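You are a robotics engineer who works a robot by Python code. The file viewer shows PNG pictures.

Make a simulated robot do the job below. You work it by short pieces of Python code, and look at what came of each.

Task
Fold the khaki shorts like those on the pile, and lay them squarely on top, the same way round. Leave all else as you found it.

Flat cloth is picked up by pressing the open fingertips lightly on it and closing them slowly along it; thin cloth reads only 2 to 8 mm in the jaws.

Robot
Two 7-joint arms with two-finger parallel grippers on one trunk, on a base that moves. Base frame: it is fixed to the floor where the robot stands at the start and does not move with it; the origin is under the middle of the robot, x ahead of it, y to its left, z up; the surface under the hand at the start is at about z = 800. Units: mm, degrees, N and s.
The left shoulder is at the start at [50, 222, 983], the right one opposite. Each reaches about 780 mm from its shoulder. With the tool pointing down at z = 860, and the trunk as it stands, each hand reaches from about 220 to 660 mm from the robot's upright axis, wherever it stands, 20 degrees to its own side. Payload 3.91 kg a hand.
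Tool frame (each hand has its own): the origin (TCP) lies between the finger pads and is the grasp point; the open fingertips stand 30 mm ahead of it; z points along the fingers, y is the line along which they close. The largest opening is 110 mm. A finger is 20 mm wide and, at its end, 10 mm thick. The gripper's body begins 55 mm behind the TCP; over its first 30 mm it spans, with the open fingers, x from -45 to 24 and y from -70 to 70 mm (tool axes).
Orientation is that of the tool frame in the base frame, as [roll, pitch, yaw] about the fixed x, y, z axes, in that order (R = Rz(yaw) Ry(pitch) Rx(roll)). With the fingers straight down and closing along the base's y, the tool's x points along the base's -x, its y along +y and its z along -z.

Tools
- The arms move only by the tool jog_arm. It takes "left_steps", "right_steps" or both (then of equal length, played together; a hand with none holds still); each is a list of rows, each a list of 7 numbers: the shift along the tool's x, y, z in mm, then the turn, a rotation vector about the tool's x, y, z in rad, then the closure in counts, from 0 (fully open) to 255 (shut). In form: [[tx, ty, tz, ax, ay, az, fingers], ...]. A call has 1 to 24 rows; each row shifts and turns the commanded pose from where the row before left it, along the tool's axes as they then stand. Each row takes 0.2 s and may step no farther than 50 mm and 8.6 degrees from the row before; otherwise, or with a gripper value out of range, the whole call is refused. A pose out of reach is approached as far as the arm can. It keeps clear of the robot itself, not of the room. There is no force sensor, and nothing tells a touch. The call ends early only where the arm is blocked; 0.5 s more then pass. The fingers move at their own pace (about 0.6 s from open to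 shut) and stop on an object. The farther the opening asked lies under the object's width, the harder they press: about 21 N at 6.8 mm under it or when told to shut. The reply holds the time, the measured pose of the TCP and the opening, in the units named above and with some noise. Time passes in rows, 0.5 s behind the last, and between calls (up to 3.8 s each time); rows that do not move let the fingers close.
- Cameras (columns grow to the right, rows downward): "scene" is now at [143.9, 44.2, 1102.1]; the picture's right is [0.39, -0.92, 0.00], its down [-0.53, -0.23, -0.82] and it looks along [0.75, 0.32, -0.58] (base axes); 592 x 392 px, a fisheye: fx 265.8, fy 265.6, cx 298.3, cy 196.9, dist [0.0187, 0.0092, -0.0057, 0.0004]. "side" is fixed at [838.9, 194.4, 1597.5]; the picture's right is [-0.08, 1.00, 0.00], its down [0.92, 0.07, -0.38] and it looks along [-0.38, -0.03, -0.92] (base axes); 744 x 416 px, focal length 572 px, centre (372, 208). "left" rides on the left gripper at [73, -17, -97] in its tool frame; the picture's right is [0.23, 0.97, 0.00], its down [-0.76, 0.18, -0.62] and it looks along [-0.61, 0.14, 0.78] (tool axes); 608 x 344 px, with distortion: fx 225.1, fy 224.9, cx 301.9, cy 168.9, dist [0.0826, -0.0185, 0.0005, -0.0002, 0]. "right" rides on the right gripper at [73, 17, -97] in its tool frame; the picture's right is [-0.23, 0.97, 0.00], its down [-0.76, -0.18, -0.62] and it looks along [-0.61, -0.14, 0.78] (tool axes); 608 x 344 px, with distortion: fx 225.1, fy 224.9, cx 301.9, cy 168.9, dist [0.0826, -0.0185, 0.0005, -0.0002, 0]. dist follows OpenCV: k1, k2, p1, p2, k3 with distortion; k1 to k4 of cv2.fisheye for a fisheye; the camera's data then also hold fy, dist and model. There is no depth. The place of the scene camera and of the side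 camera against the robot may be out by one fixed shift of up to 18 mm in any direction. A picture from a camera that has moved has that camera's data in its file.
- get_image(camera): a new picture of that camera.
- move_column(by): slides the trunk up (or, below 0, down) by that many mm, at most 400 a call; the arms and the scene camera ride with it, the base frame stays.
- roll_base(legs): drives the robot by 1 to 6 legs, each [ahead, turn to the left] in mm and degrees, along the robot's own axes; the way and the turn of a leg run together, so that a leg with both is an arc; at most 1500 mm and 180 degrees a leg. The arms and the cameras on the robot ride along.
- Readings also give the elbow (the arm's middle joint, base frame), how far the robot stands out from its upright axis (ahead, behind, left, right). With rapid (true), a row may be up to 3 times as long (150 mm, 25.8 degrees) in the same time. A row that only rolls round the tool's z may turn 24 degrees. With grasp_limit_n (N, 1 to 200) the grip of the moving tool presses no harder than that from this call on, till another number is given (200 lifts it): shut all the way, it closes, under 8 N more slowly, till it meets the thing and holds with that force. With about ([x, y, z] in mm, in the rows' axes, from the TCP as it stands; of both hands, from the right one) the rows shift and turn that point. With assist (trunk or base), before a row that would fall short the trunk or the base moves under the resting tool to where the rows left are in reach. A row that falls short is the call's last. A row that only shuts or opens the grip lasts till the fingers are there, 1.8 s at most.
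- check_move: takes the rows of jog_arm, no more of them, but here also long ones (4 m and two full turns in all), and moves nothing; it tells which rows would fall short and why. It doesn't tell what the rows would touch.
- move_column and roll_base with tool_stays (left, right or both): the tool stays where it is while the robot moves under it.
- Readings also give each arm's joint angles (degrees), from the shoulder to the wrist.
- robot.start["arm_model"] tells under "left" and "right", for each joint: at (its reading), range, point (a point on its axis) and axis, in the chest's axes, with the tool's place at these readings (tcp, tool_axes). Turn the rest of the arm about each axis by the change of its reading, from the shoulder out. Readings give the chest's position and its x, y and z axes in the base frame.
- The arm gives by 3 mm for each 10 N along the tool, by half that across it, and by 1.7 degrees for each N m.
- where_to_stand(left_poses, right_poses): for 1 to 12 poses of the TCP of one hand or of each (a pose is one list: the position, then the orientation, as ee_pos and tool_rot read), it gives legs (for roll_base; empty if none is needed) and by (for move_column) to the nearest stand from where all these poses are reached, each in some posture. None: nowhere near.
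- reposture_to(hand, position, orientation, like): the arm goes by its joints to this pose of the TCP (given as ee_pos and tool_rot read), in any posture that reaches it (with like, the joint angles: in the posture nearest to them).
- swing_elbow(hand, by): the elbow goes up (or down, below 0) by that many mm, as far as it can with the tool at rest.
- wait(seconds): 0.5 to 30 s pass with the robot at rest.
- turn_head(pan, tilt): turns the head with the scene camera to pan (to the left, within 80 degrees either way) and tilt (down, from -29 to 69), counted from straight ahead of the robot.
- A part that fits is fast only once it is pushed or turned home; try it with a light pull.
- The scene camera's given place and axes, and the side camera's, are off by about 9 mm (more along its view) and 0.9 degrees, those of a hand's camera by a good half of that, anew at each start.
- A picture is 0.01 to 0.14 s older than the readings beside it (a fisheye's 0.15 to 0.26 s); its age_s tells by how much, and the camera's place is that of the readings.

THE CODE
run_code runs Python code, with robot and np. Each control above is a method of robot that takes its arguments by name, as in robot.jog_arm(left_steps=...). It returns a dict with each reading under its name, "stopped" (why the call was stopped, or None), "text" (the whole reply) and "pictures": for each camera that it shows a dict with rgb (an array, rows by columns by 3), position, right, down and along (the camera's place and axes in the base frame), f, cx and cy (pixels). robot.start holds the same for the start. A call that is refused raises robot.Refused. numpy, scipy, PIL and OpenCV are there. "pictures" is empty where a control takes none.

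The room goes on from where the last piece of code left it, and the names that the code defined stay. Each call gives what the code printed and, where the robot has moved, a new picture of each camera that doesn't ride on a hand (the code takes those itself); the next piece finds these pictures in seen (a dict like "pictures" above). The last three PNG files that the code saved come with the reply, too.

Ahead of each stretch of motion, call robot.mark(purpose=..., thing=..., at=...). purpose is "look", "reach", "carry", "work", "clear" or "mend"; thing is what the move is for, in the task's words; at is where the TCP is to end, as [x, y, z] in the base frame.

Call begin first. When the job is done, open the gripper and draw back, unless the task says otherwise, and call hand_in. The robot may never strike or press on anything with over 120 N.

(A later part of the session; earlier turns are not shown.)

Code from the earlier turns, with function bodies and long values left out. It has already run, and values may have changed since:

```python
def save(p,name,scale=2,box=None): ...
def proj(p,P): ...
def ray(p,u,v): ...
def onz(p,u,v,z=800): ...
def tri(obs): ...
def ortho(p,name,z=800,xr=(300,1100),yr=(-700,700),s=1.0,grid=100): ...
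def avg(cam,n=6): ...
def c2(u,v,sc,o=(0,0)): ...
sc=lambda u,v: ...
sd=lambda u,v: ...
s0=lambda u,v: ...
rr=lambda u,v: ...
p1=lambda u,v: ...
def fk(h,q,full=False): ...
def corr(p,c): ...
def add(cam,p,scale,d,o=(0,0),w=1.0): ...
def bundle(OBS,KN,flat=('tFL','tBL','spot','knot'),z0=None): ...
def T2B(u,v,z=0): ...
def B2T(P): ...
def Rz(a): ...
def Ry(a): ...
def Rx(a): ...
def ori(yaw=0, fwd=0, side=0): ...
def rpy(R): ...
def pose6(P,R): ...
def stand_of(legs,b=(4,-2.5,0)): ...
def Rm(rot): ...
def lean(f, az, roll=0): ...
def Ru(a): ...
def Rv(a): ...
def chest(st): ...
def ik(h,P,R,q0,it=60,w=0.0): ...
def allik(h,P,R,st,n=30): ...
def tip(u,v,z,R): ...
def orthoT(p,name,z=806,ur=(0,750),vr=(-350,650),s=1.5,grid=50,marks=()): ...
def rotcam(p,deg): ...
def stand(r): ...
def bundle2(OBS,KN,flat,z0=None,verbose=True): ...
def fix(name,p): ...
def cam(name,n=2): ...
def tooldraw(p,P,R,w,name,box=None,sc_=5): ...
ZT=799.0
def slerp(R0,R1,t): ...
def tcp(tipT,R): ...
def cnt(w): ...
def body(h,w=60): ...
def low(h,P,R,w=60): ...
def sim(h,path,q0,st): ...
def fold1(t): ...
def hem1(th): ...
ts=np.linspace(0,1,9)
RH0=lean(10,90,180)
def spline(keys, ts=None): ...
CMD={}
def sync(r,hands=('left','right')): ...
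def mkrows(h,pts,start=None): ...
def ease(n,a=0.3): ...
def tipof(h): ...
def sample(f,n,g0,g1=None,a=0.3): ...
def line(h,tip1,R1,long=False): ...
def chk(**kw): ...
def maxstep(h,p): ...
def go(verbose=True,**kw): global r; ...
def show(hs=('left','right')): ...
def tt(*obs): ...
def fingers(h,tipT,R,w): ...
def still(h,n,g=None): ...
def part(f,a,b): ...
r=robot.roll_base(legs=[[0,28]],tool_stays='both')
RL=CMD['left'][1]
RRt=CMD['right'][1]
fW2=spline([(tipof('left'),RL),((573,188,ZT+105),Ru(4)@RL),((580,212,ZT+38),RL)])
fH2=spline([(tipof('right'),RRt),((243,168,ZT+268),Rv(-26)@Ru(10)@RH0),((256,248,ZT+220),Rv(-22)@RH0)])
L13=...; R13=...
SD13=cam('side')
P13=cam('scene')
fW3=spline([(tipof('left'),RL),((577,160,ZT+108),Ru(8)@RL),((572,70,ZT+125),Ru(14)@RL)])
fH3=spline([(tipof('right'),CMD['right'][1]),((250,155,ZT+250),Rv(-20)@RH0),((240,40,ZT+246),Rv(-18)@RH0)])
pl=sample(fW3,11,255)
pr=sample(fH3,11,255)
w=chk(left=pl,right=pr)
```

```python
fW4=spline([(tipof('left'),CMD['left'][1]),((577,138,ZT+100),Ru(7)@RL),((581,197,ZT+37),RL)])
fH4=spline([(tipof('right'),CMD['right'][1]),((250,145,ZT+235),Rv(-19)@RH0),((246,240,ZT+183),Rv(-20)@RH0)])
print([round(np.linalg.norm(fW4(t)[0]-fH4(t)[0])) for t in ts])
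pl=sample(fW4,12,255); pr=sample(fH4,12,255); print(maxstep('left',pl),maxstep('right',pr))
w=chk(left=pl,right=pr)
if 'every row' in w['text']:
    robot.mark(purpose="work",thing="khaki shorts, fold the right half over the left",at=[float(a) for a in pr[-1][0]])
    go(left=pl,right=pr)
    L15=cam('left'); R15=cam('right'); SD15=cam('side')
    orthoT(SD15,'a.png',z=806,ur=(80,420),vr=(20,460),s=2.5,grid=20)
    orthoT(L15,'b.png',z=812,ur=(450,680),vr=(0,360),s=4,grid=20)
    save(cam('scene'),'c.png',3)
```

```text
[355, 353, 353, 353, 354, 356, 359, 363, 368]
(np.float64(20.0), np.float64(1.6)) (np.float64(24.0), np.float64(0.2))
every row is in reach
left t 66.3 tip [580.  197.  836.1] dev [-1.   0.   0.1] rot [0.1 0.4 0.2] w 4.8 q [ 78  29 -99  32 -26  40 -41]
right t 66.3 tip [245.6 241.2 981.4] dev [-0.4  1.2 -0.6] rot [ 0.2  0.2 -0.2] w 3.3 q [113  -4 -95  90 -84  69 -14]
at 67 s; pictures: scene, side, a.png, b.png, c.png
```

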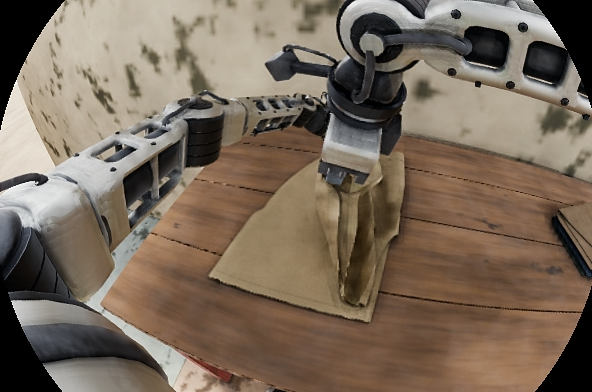

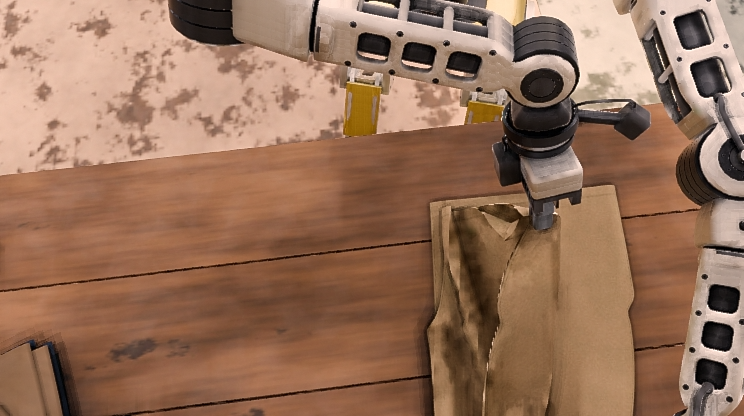

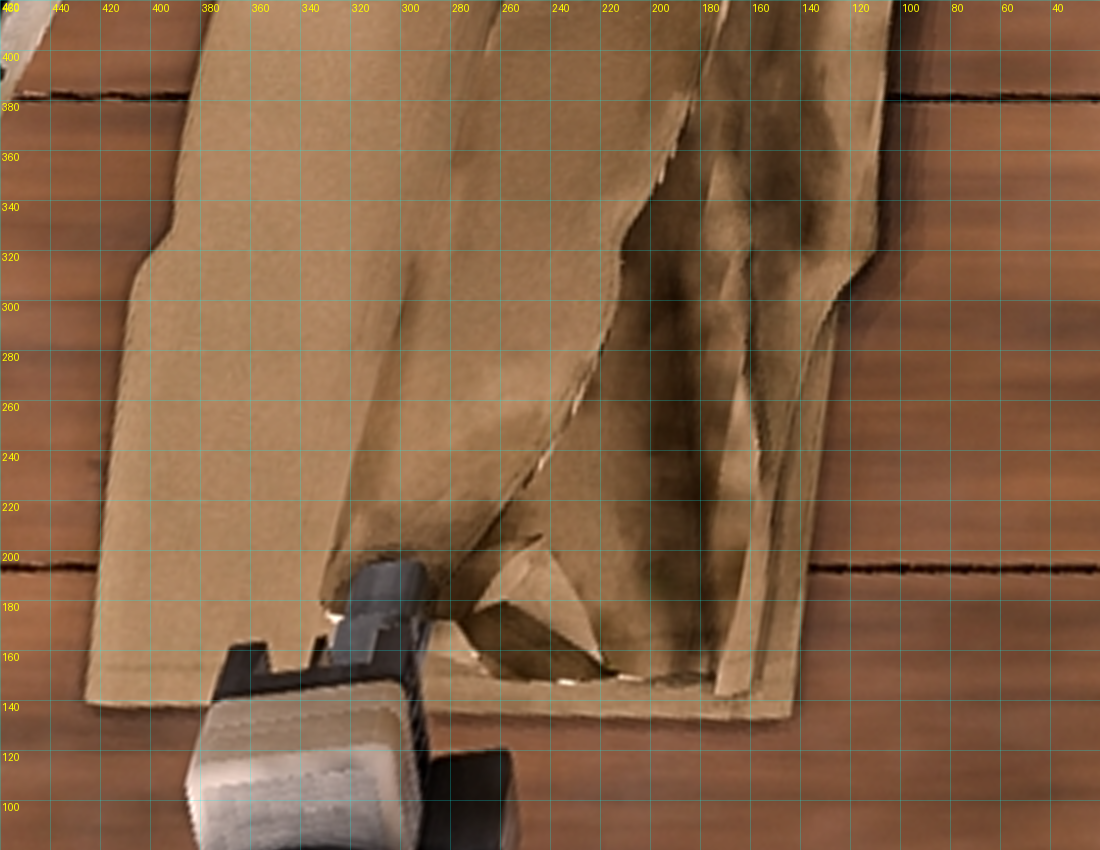

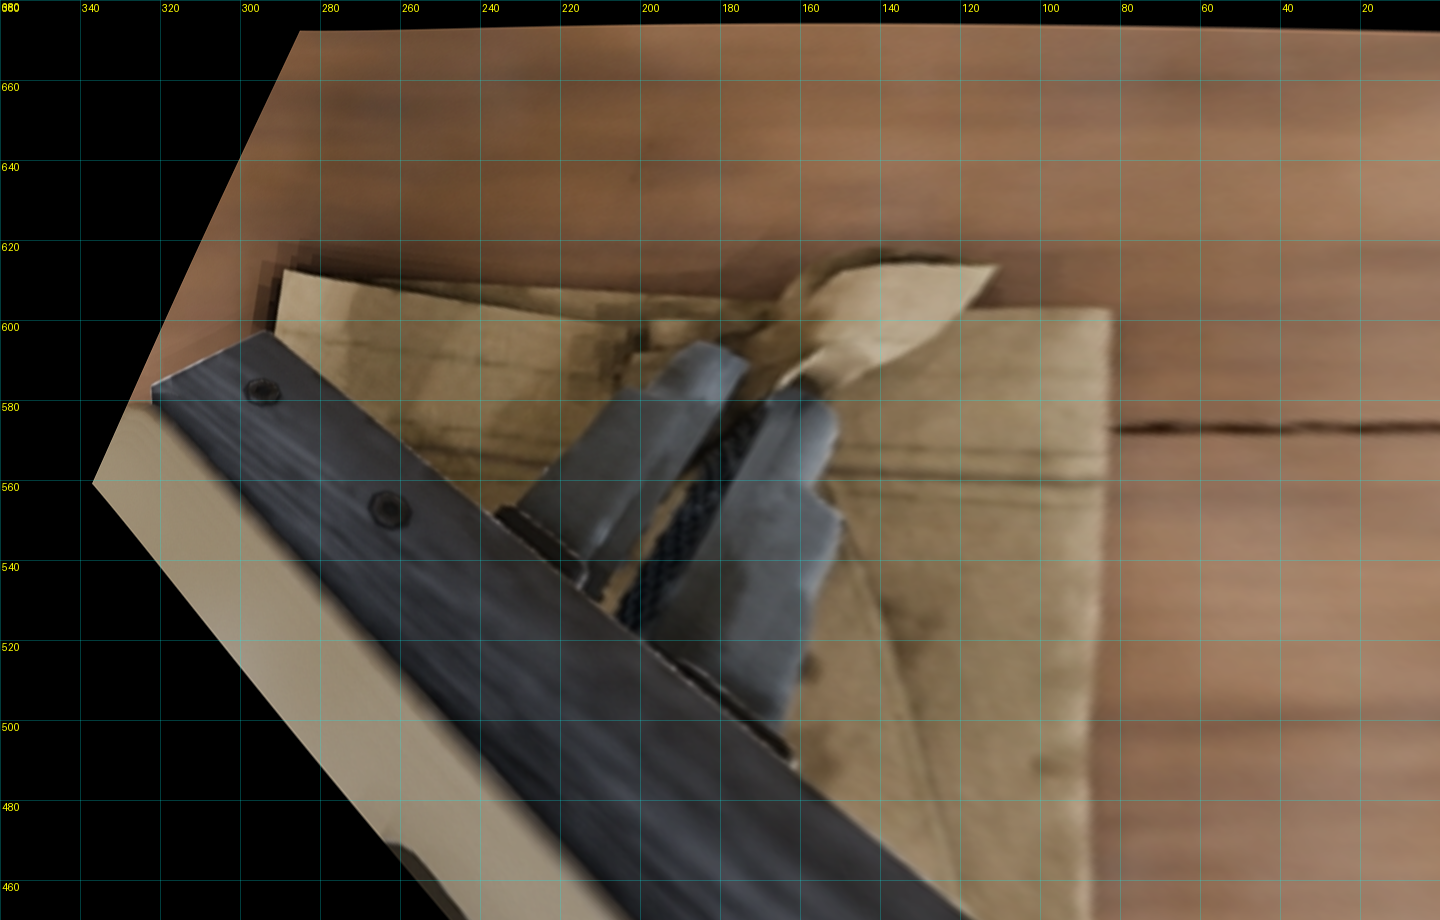

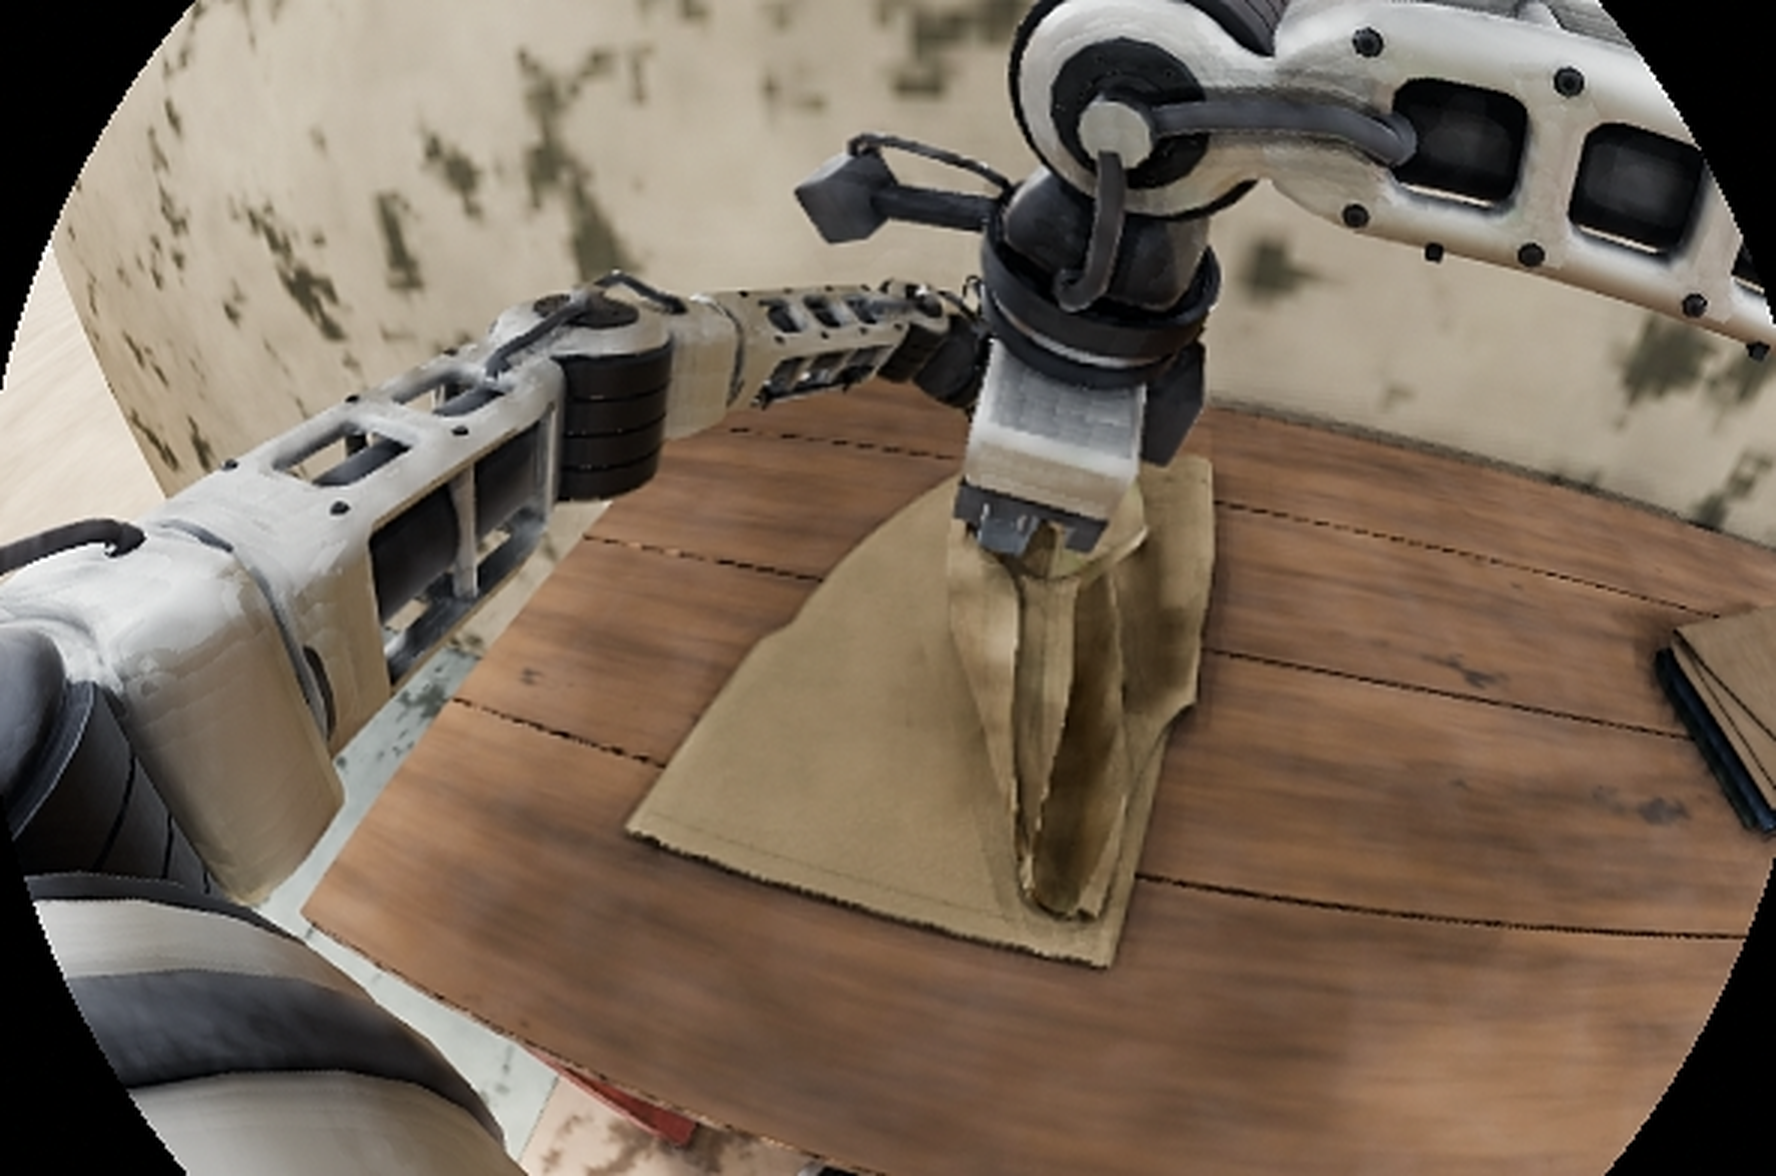

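```python
RLn=lean(38,-25,180)
keys=[((581,203,ZT+38),RL,255),((582,210,ZT+39),RL,255),((582,215,ZT+40),RL,cnt(14)),((583,224,ZT+41),RL,cnt(26)),((584,238,ZT+43),RL,cnt(34)),((585,256,ZT+46),RL,cnt(40)),((584,277,ZT+52),RL,cnt(45)),((580,300,ZT+64),RL,cnt(50))]
pl=[(tcp(p,R),R,g) for p,R,g in keys]
f=spline([((580,300,ZT+64),RL),((530,352,ZT+130),slerp(RL,RLn,0.45)),((450,370,ZT+190),RLn)])
for t in np.linspace(0,1,9)[1:]:
    t=1-(1-t)**1.4; p,R=f(t); pl.append((tcp(p,R),R,cnt(50+12*t)))
print(maxstep('left',pl)); w=chk(left=pl)
if 'every row' in w['text']:
    robot.mark(purpose="clear",thing="khaki shorts, waist corner",at=[float(a) for a in pl[-1][0]])
    go(left=pl)
    L16=cam('left'); R16=cam('right'); save(L16,'a.png',2.5); save(R16,'b.png',2); save(cam('scene'),'c.png',3)
```

```text
(np.float64(34.5), np.float64(4.9))
every row is in reach
left t 70.7 tip [449.8 371.3 988.8] dev [-0.2  1.3 -0.2] rot [-0.1  0.   0.1] w 62.3 q [ 127   69 -122  102  -94   55   28]
at 71 s; pictures: scene, side, a.png, b.png, c.png
```

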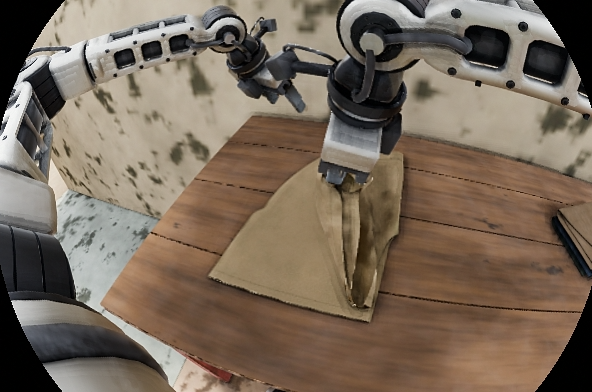

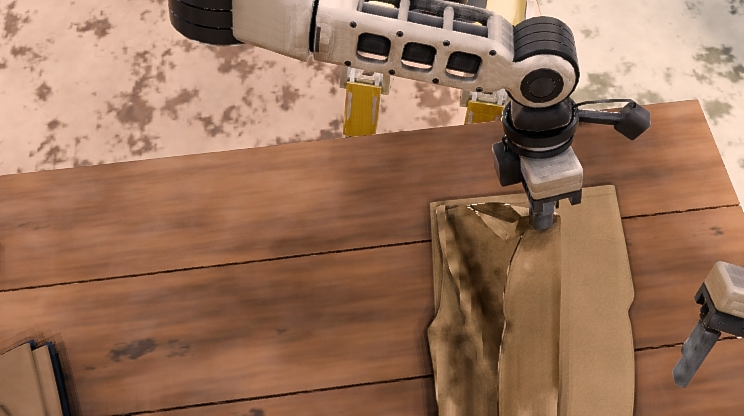

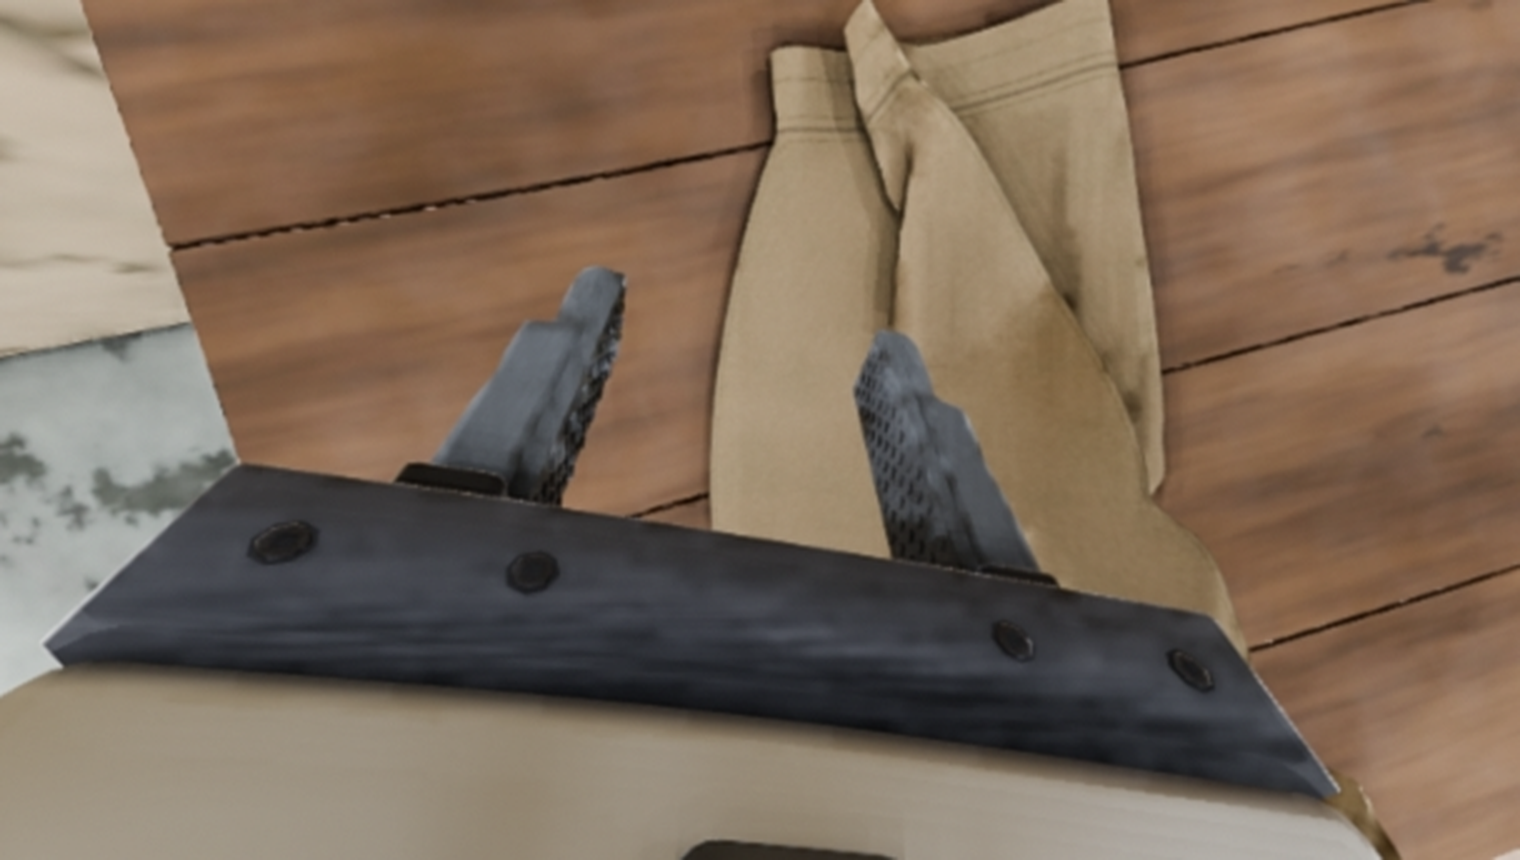

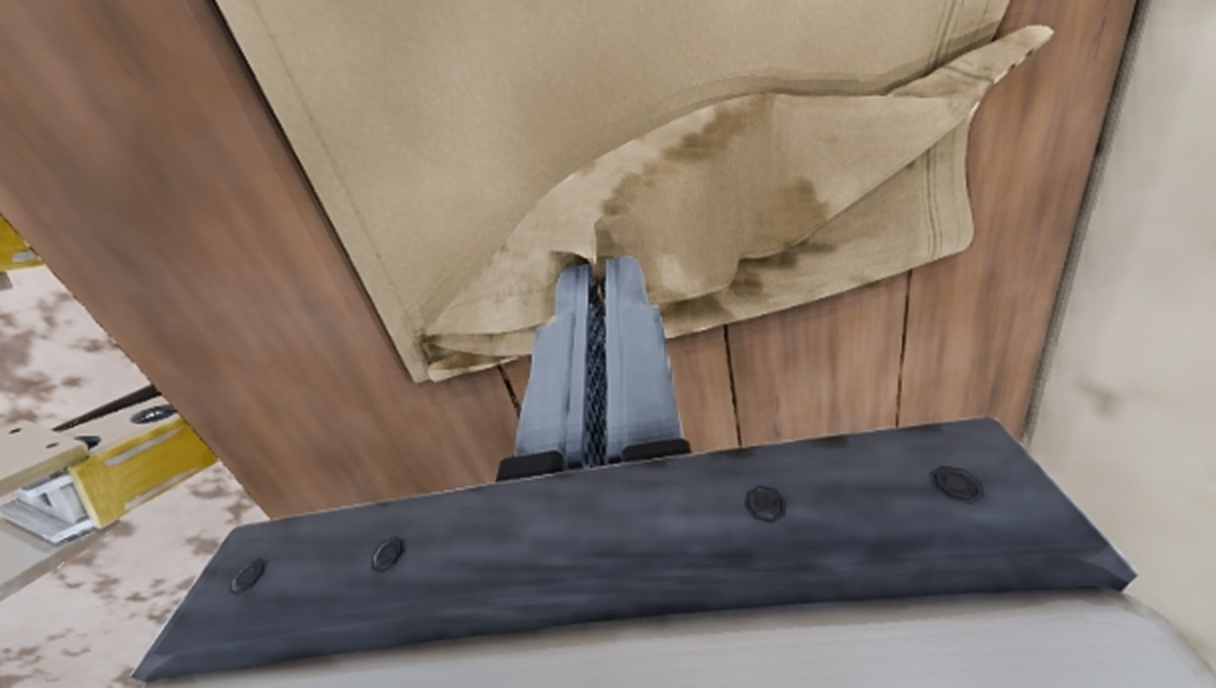

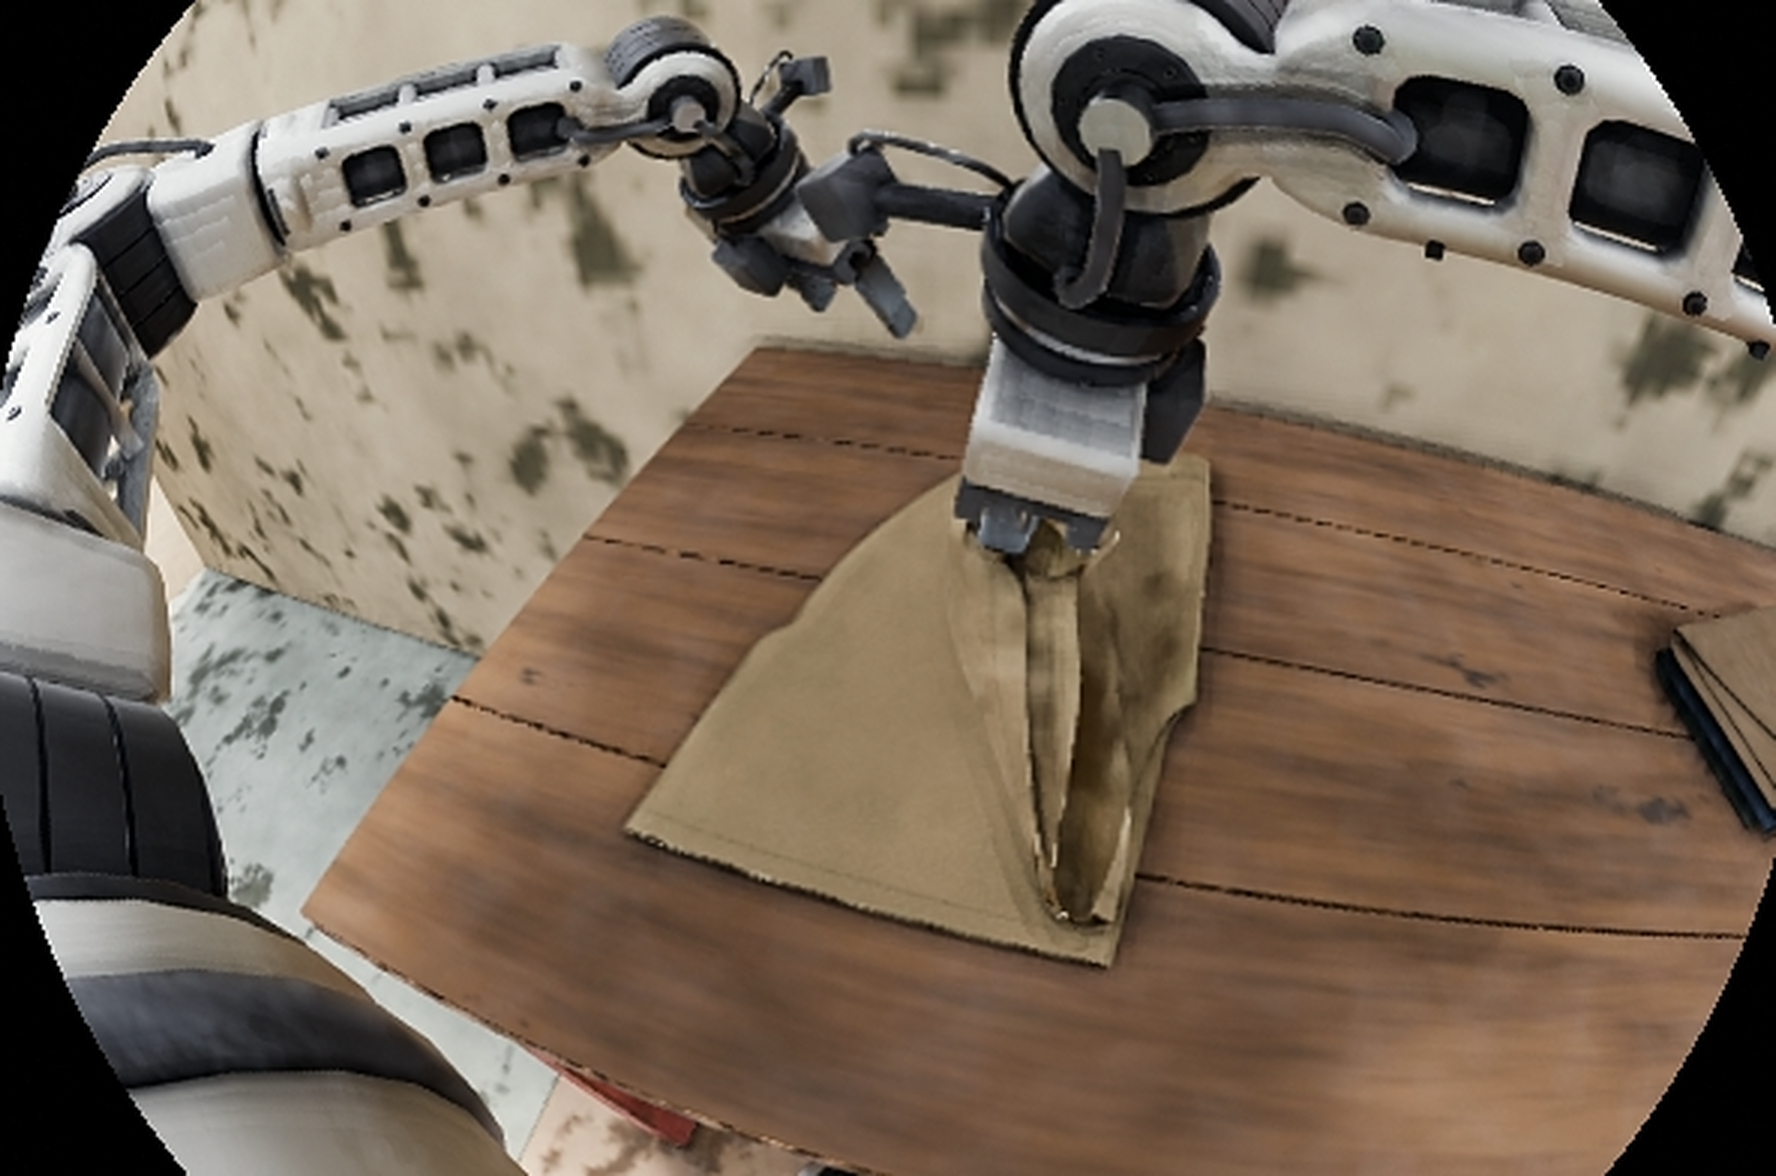

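```python
robot.mark(purpose="work",thing="khaki shorts, fold the right half over the left",at=r['right_ee_pos'])
r=robot.roll_base(legs=[[0,40]],tool_stays='right')
print(r['stopped']); print(stand(r)); show()
sync(r)
fH5=spline([(tipof('right'),CMD['right'][1]),((222,305,ZT+135),Rv(-11)@Ru(-18)@RH0),((207,345,ZT+75),Rv(-4)@Ru(-36)@RH0),((203,358,ZT+38),Ru(-45)@RH0)])
pr=sample(fH5,12,255); print(maxstep('right',pr)); w=chk(right=pr)
print([(round(np.linalg.norm(fH5(t)[0]-[317,110,805])),round(np.linalg.norm(fH5(t)[0]-[560,280,810]))) for t in ts], low('right',*pr[-1][:2])-ZT)
```

```text
None
(np.float64(-178.1942515313433), np.float64(201.95938174555857), 21.9, np.float64(1091.7))
left t 77.0 tip [199.2 732.1 986.7] dev [-250.8  362.1   -2.3] rot [-0.3  0.1 39.5] w 62.3 q [ 126   69 -121  102  -94   56   27]
right t 77.0 tip [246.3 238.  981.5] dev [ 0.3 -2.  -0.5] rot [-0.1  0.1 -0.1] w 3.3 q [ 123   43 -105  126  -88   77   13]
(np.float64(29.8), np.float64(6.9))
every row is in reach
[(229, 360), (237, 359), (246, 360), (255, 361), (262, 363), (267, 364), (271, 365), (273, 366), (275, 366)] 73.12411214907638
at 77 s; pictures: scene, side
```

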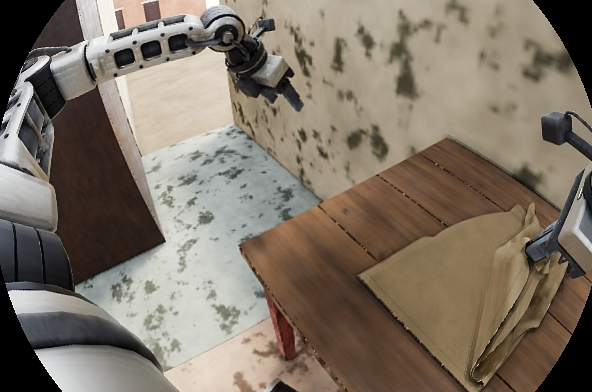

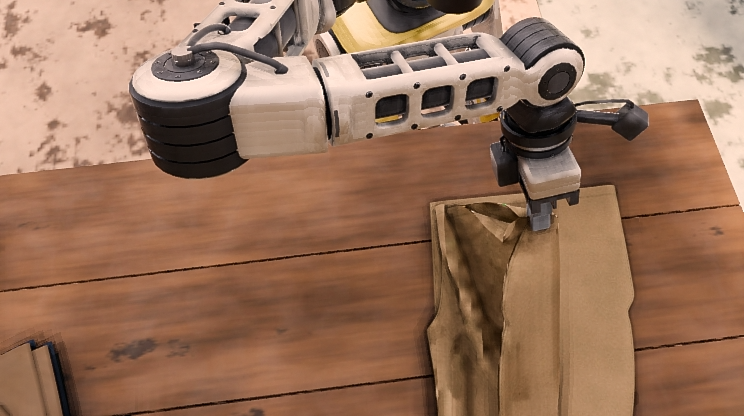

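```python
robot.mark(purpose="work",thing="khaki shorts, fold the right leg onto the left",at=[float(a) for a in pr[-1][0]])
r=robot.turn_head(pan=-6,tilt=45)
go(right=pr)
SD17=cam('side'); R17=cam('right'); P17=cam('scene')
orthoT(SD17,'a.png',z=806,ur=(80,420),vr=(20,480),s=2.5,grid=20); save(R17,'b.png',2.5); save(P17,'c.png',3)
```

```text
right t 81.2 tip [203.8 358.4 837.4] dev [0.8 0.4 0.4] rot [ 0.2 -0.2 -0. ] w 3.2 q [  95  -16 -117   56  -70  105   -2]
at 81 s; pictures: scene, side, a.png, b.png, c.png
```

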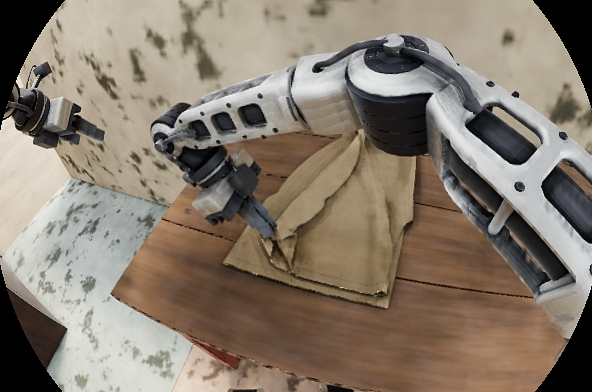

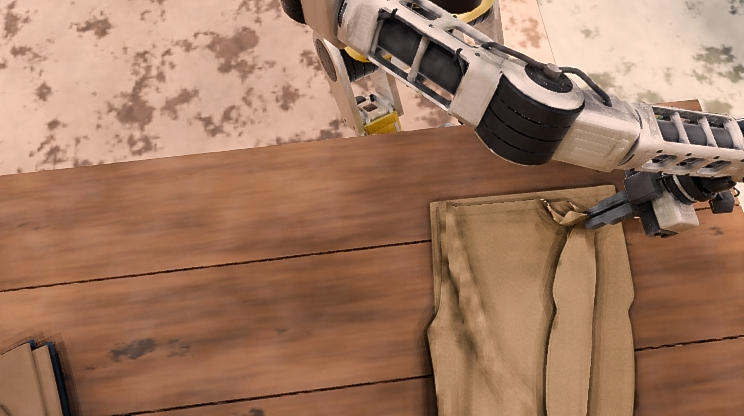

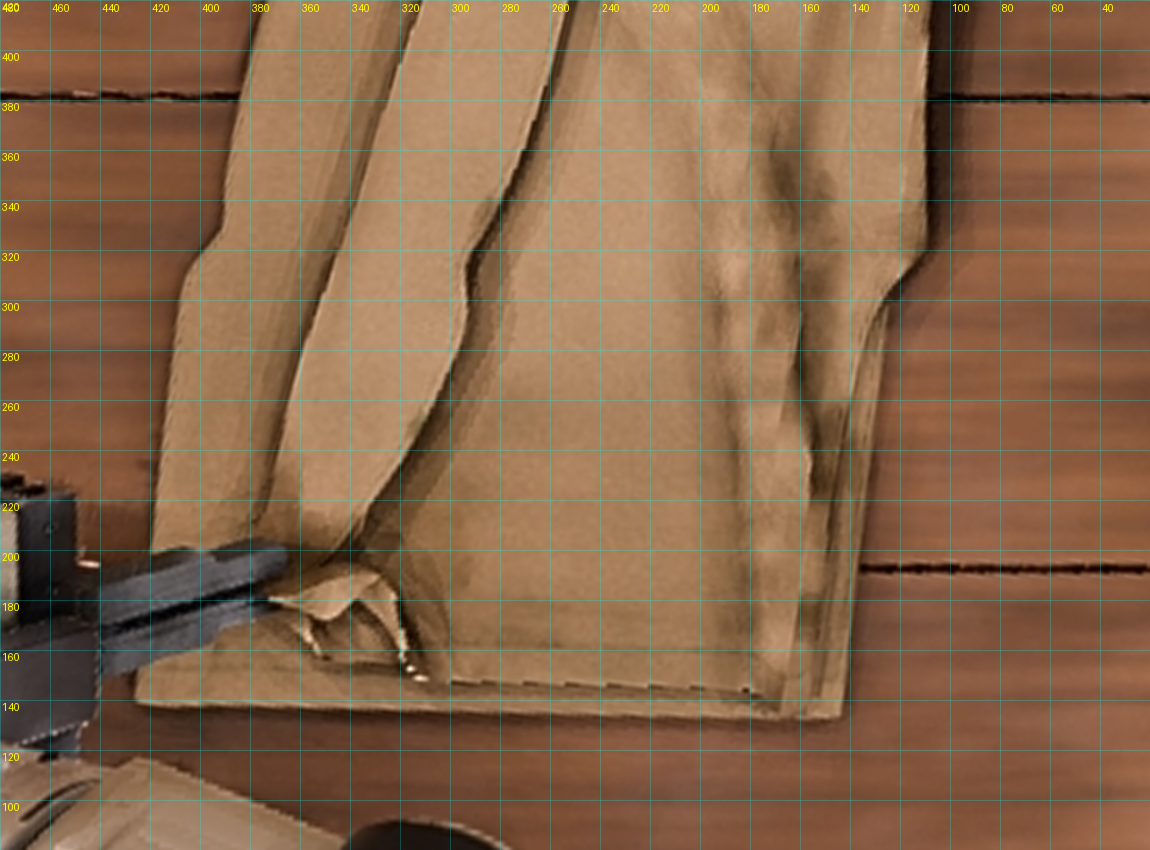

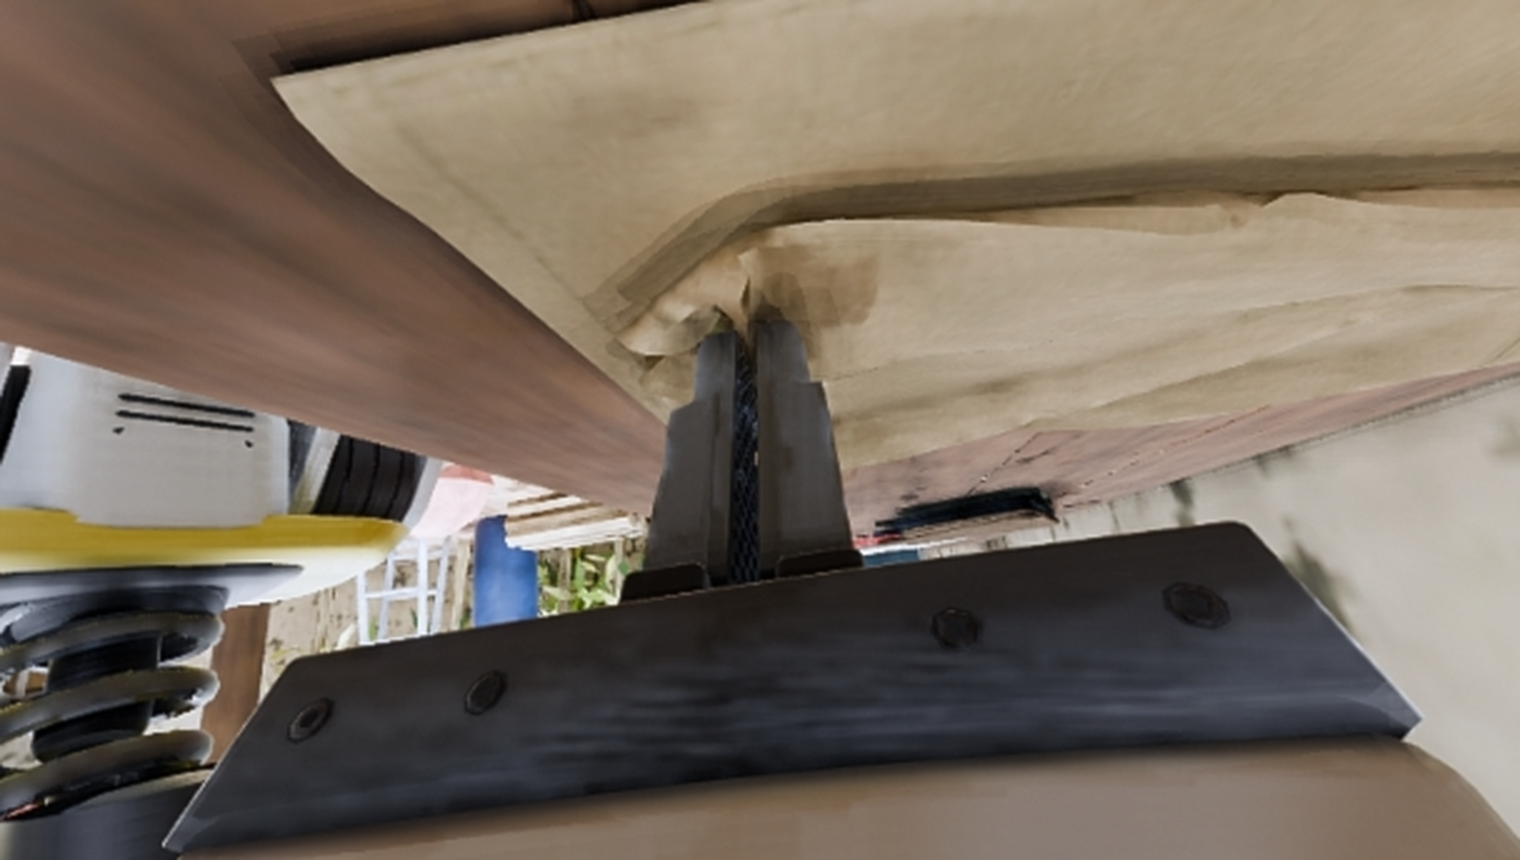

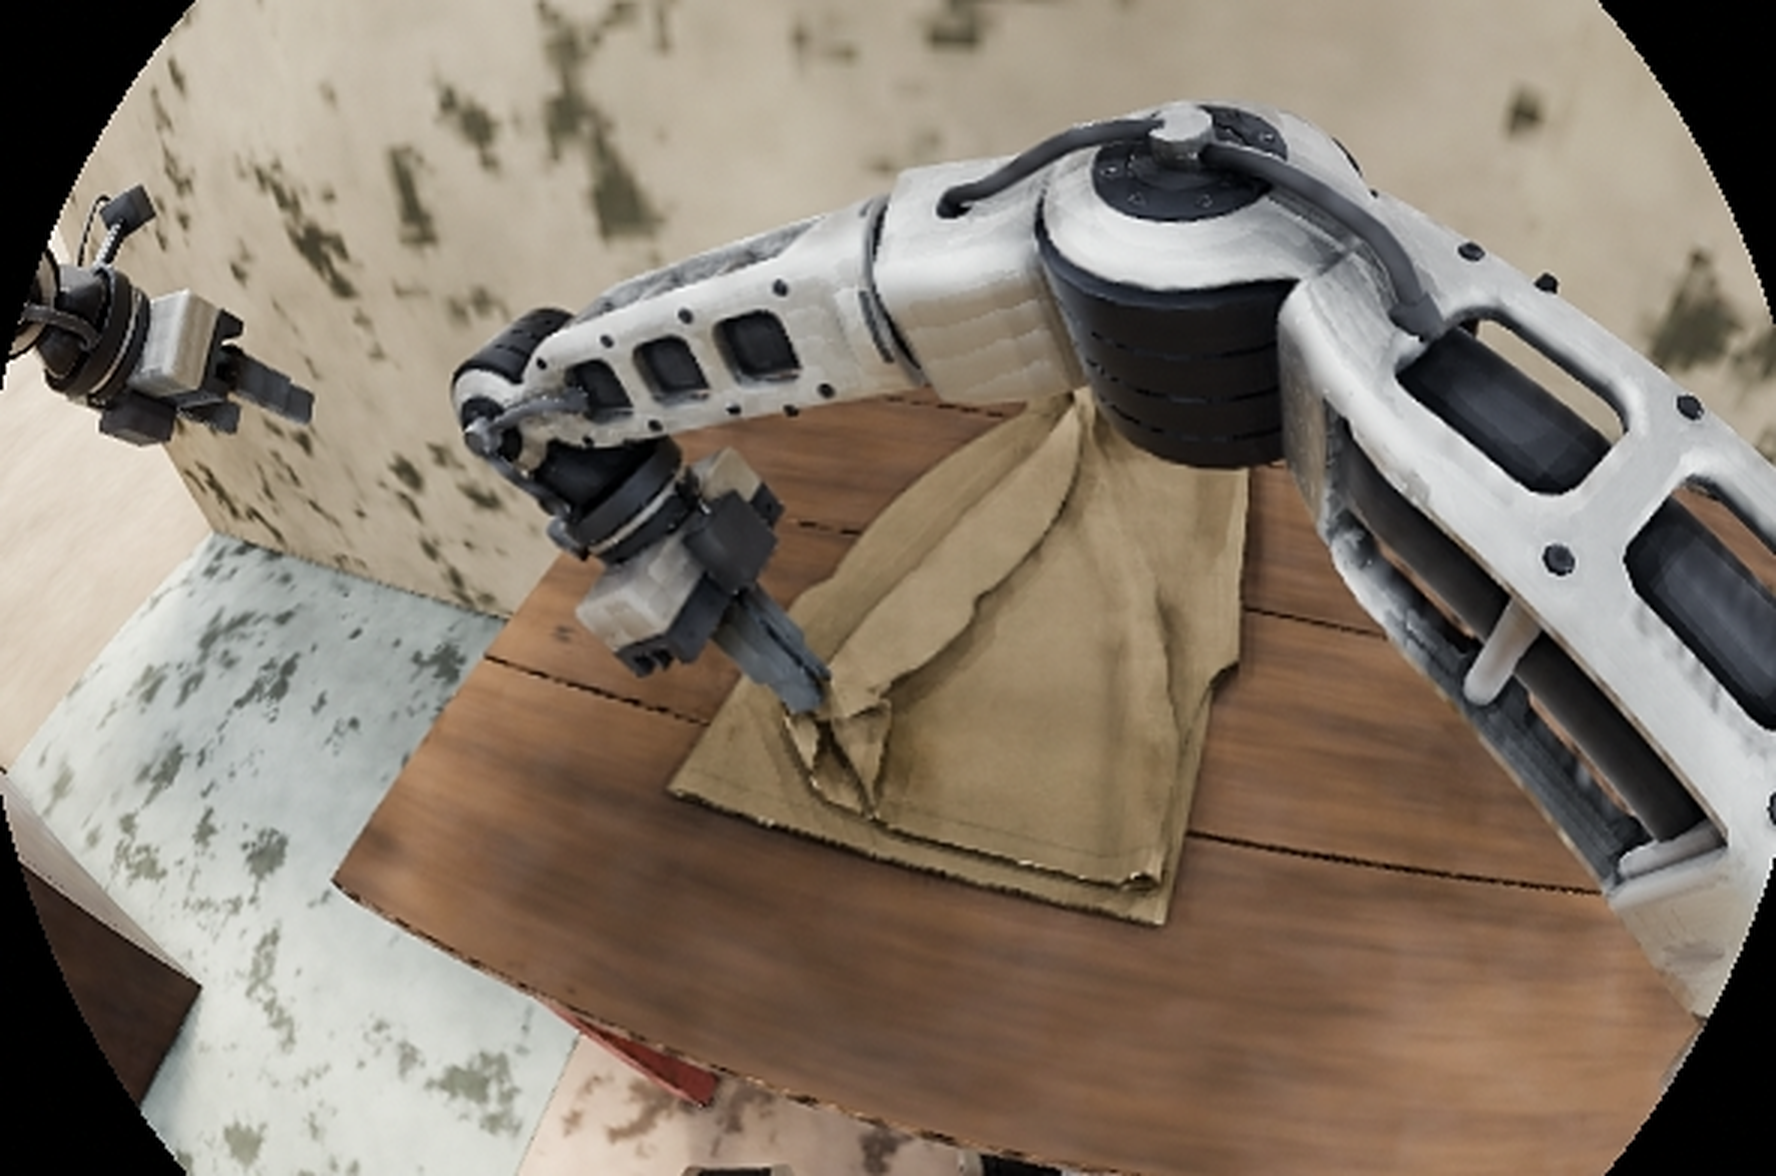

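```python
keys=[((201,364,ZT+39),-45,255),((198,372,ZT+40),-44,255),((195,381,ZT+41),-42,255),((192,389,ZT+41),-39,cnt(14)),((188,400,ZT+41),-36,cnt(26)),((183,414,ZT+42),-32,cnt(36)),((179,429,ZT+46),-27,cnt(44)),((179,440,ZT+60),-23,cnt(50)),((190,438,ZT+88),-19,cnt(55)),((215,418,ZT+115),-13,cnt(60)),((245,388,ZT+130),-7,cnt(60)),((268,360,ZT+135),-2,cnt(60)),((278,346,ZT+135),0,cnt(60))]
pr=[(tcp(p,Ru(a)@RH0),Ru(a)@RH0,g) for p,a,g in keys]
print(maxstep('right',pr)); w=chk(right=pr)
if 'every row' in w['text']:
    robot.mark(purpose="clear",thing="khaki shorts, hem corner",at=[float(a) for a in pr[-1][0]])
    go(right=pr)
    SD18=cam('side'); R18=cam('right'); P18=cam('scene'); L18=cam('left')
    orthoT(SD18,'a.png',z=806,ur=(80,420),vr=(20,480),s=2.5,grid=20); save(R18,'b.png',2.5); save(P18,'c.png',3)
```

```text
(np.float64(47.2), np.float64(6.0))
every row is in reach
right t 84.3 tip [277.9 346.9 934. ] dev [-0.1  0.9  0. ] rot [-0.1 -0.   0.3] w 59.9 q [ 106   23 -101   90  -74   76   -4]
at 84 s; pictures: scene, side, a.png, b.png, c.png
```

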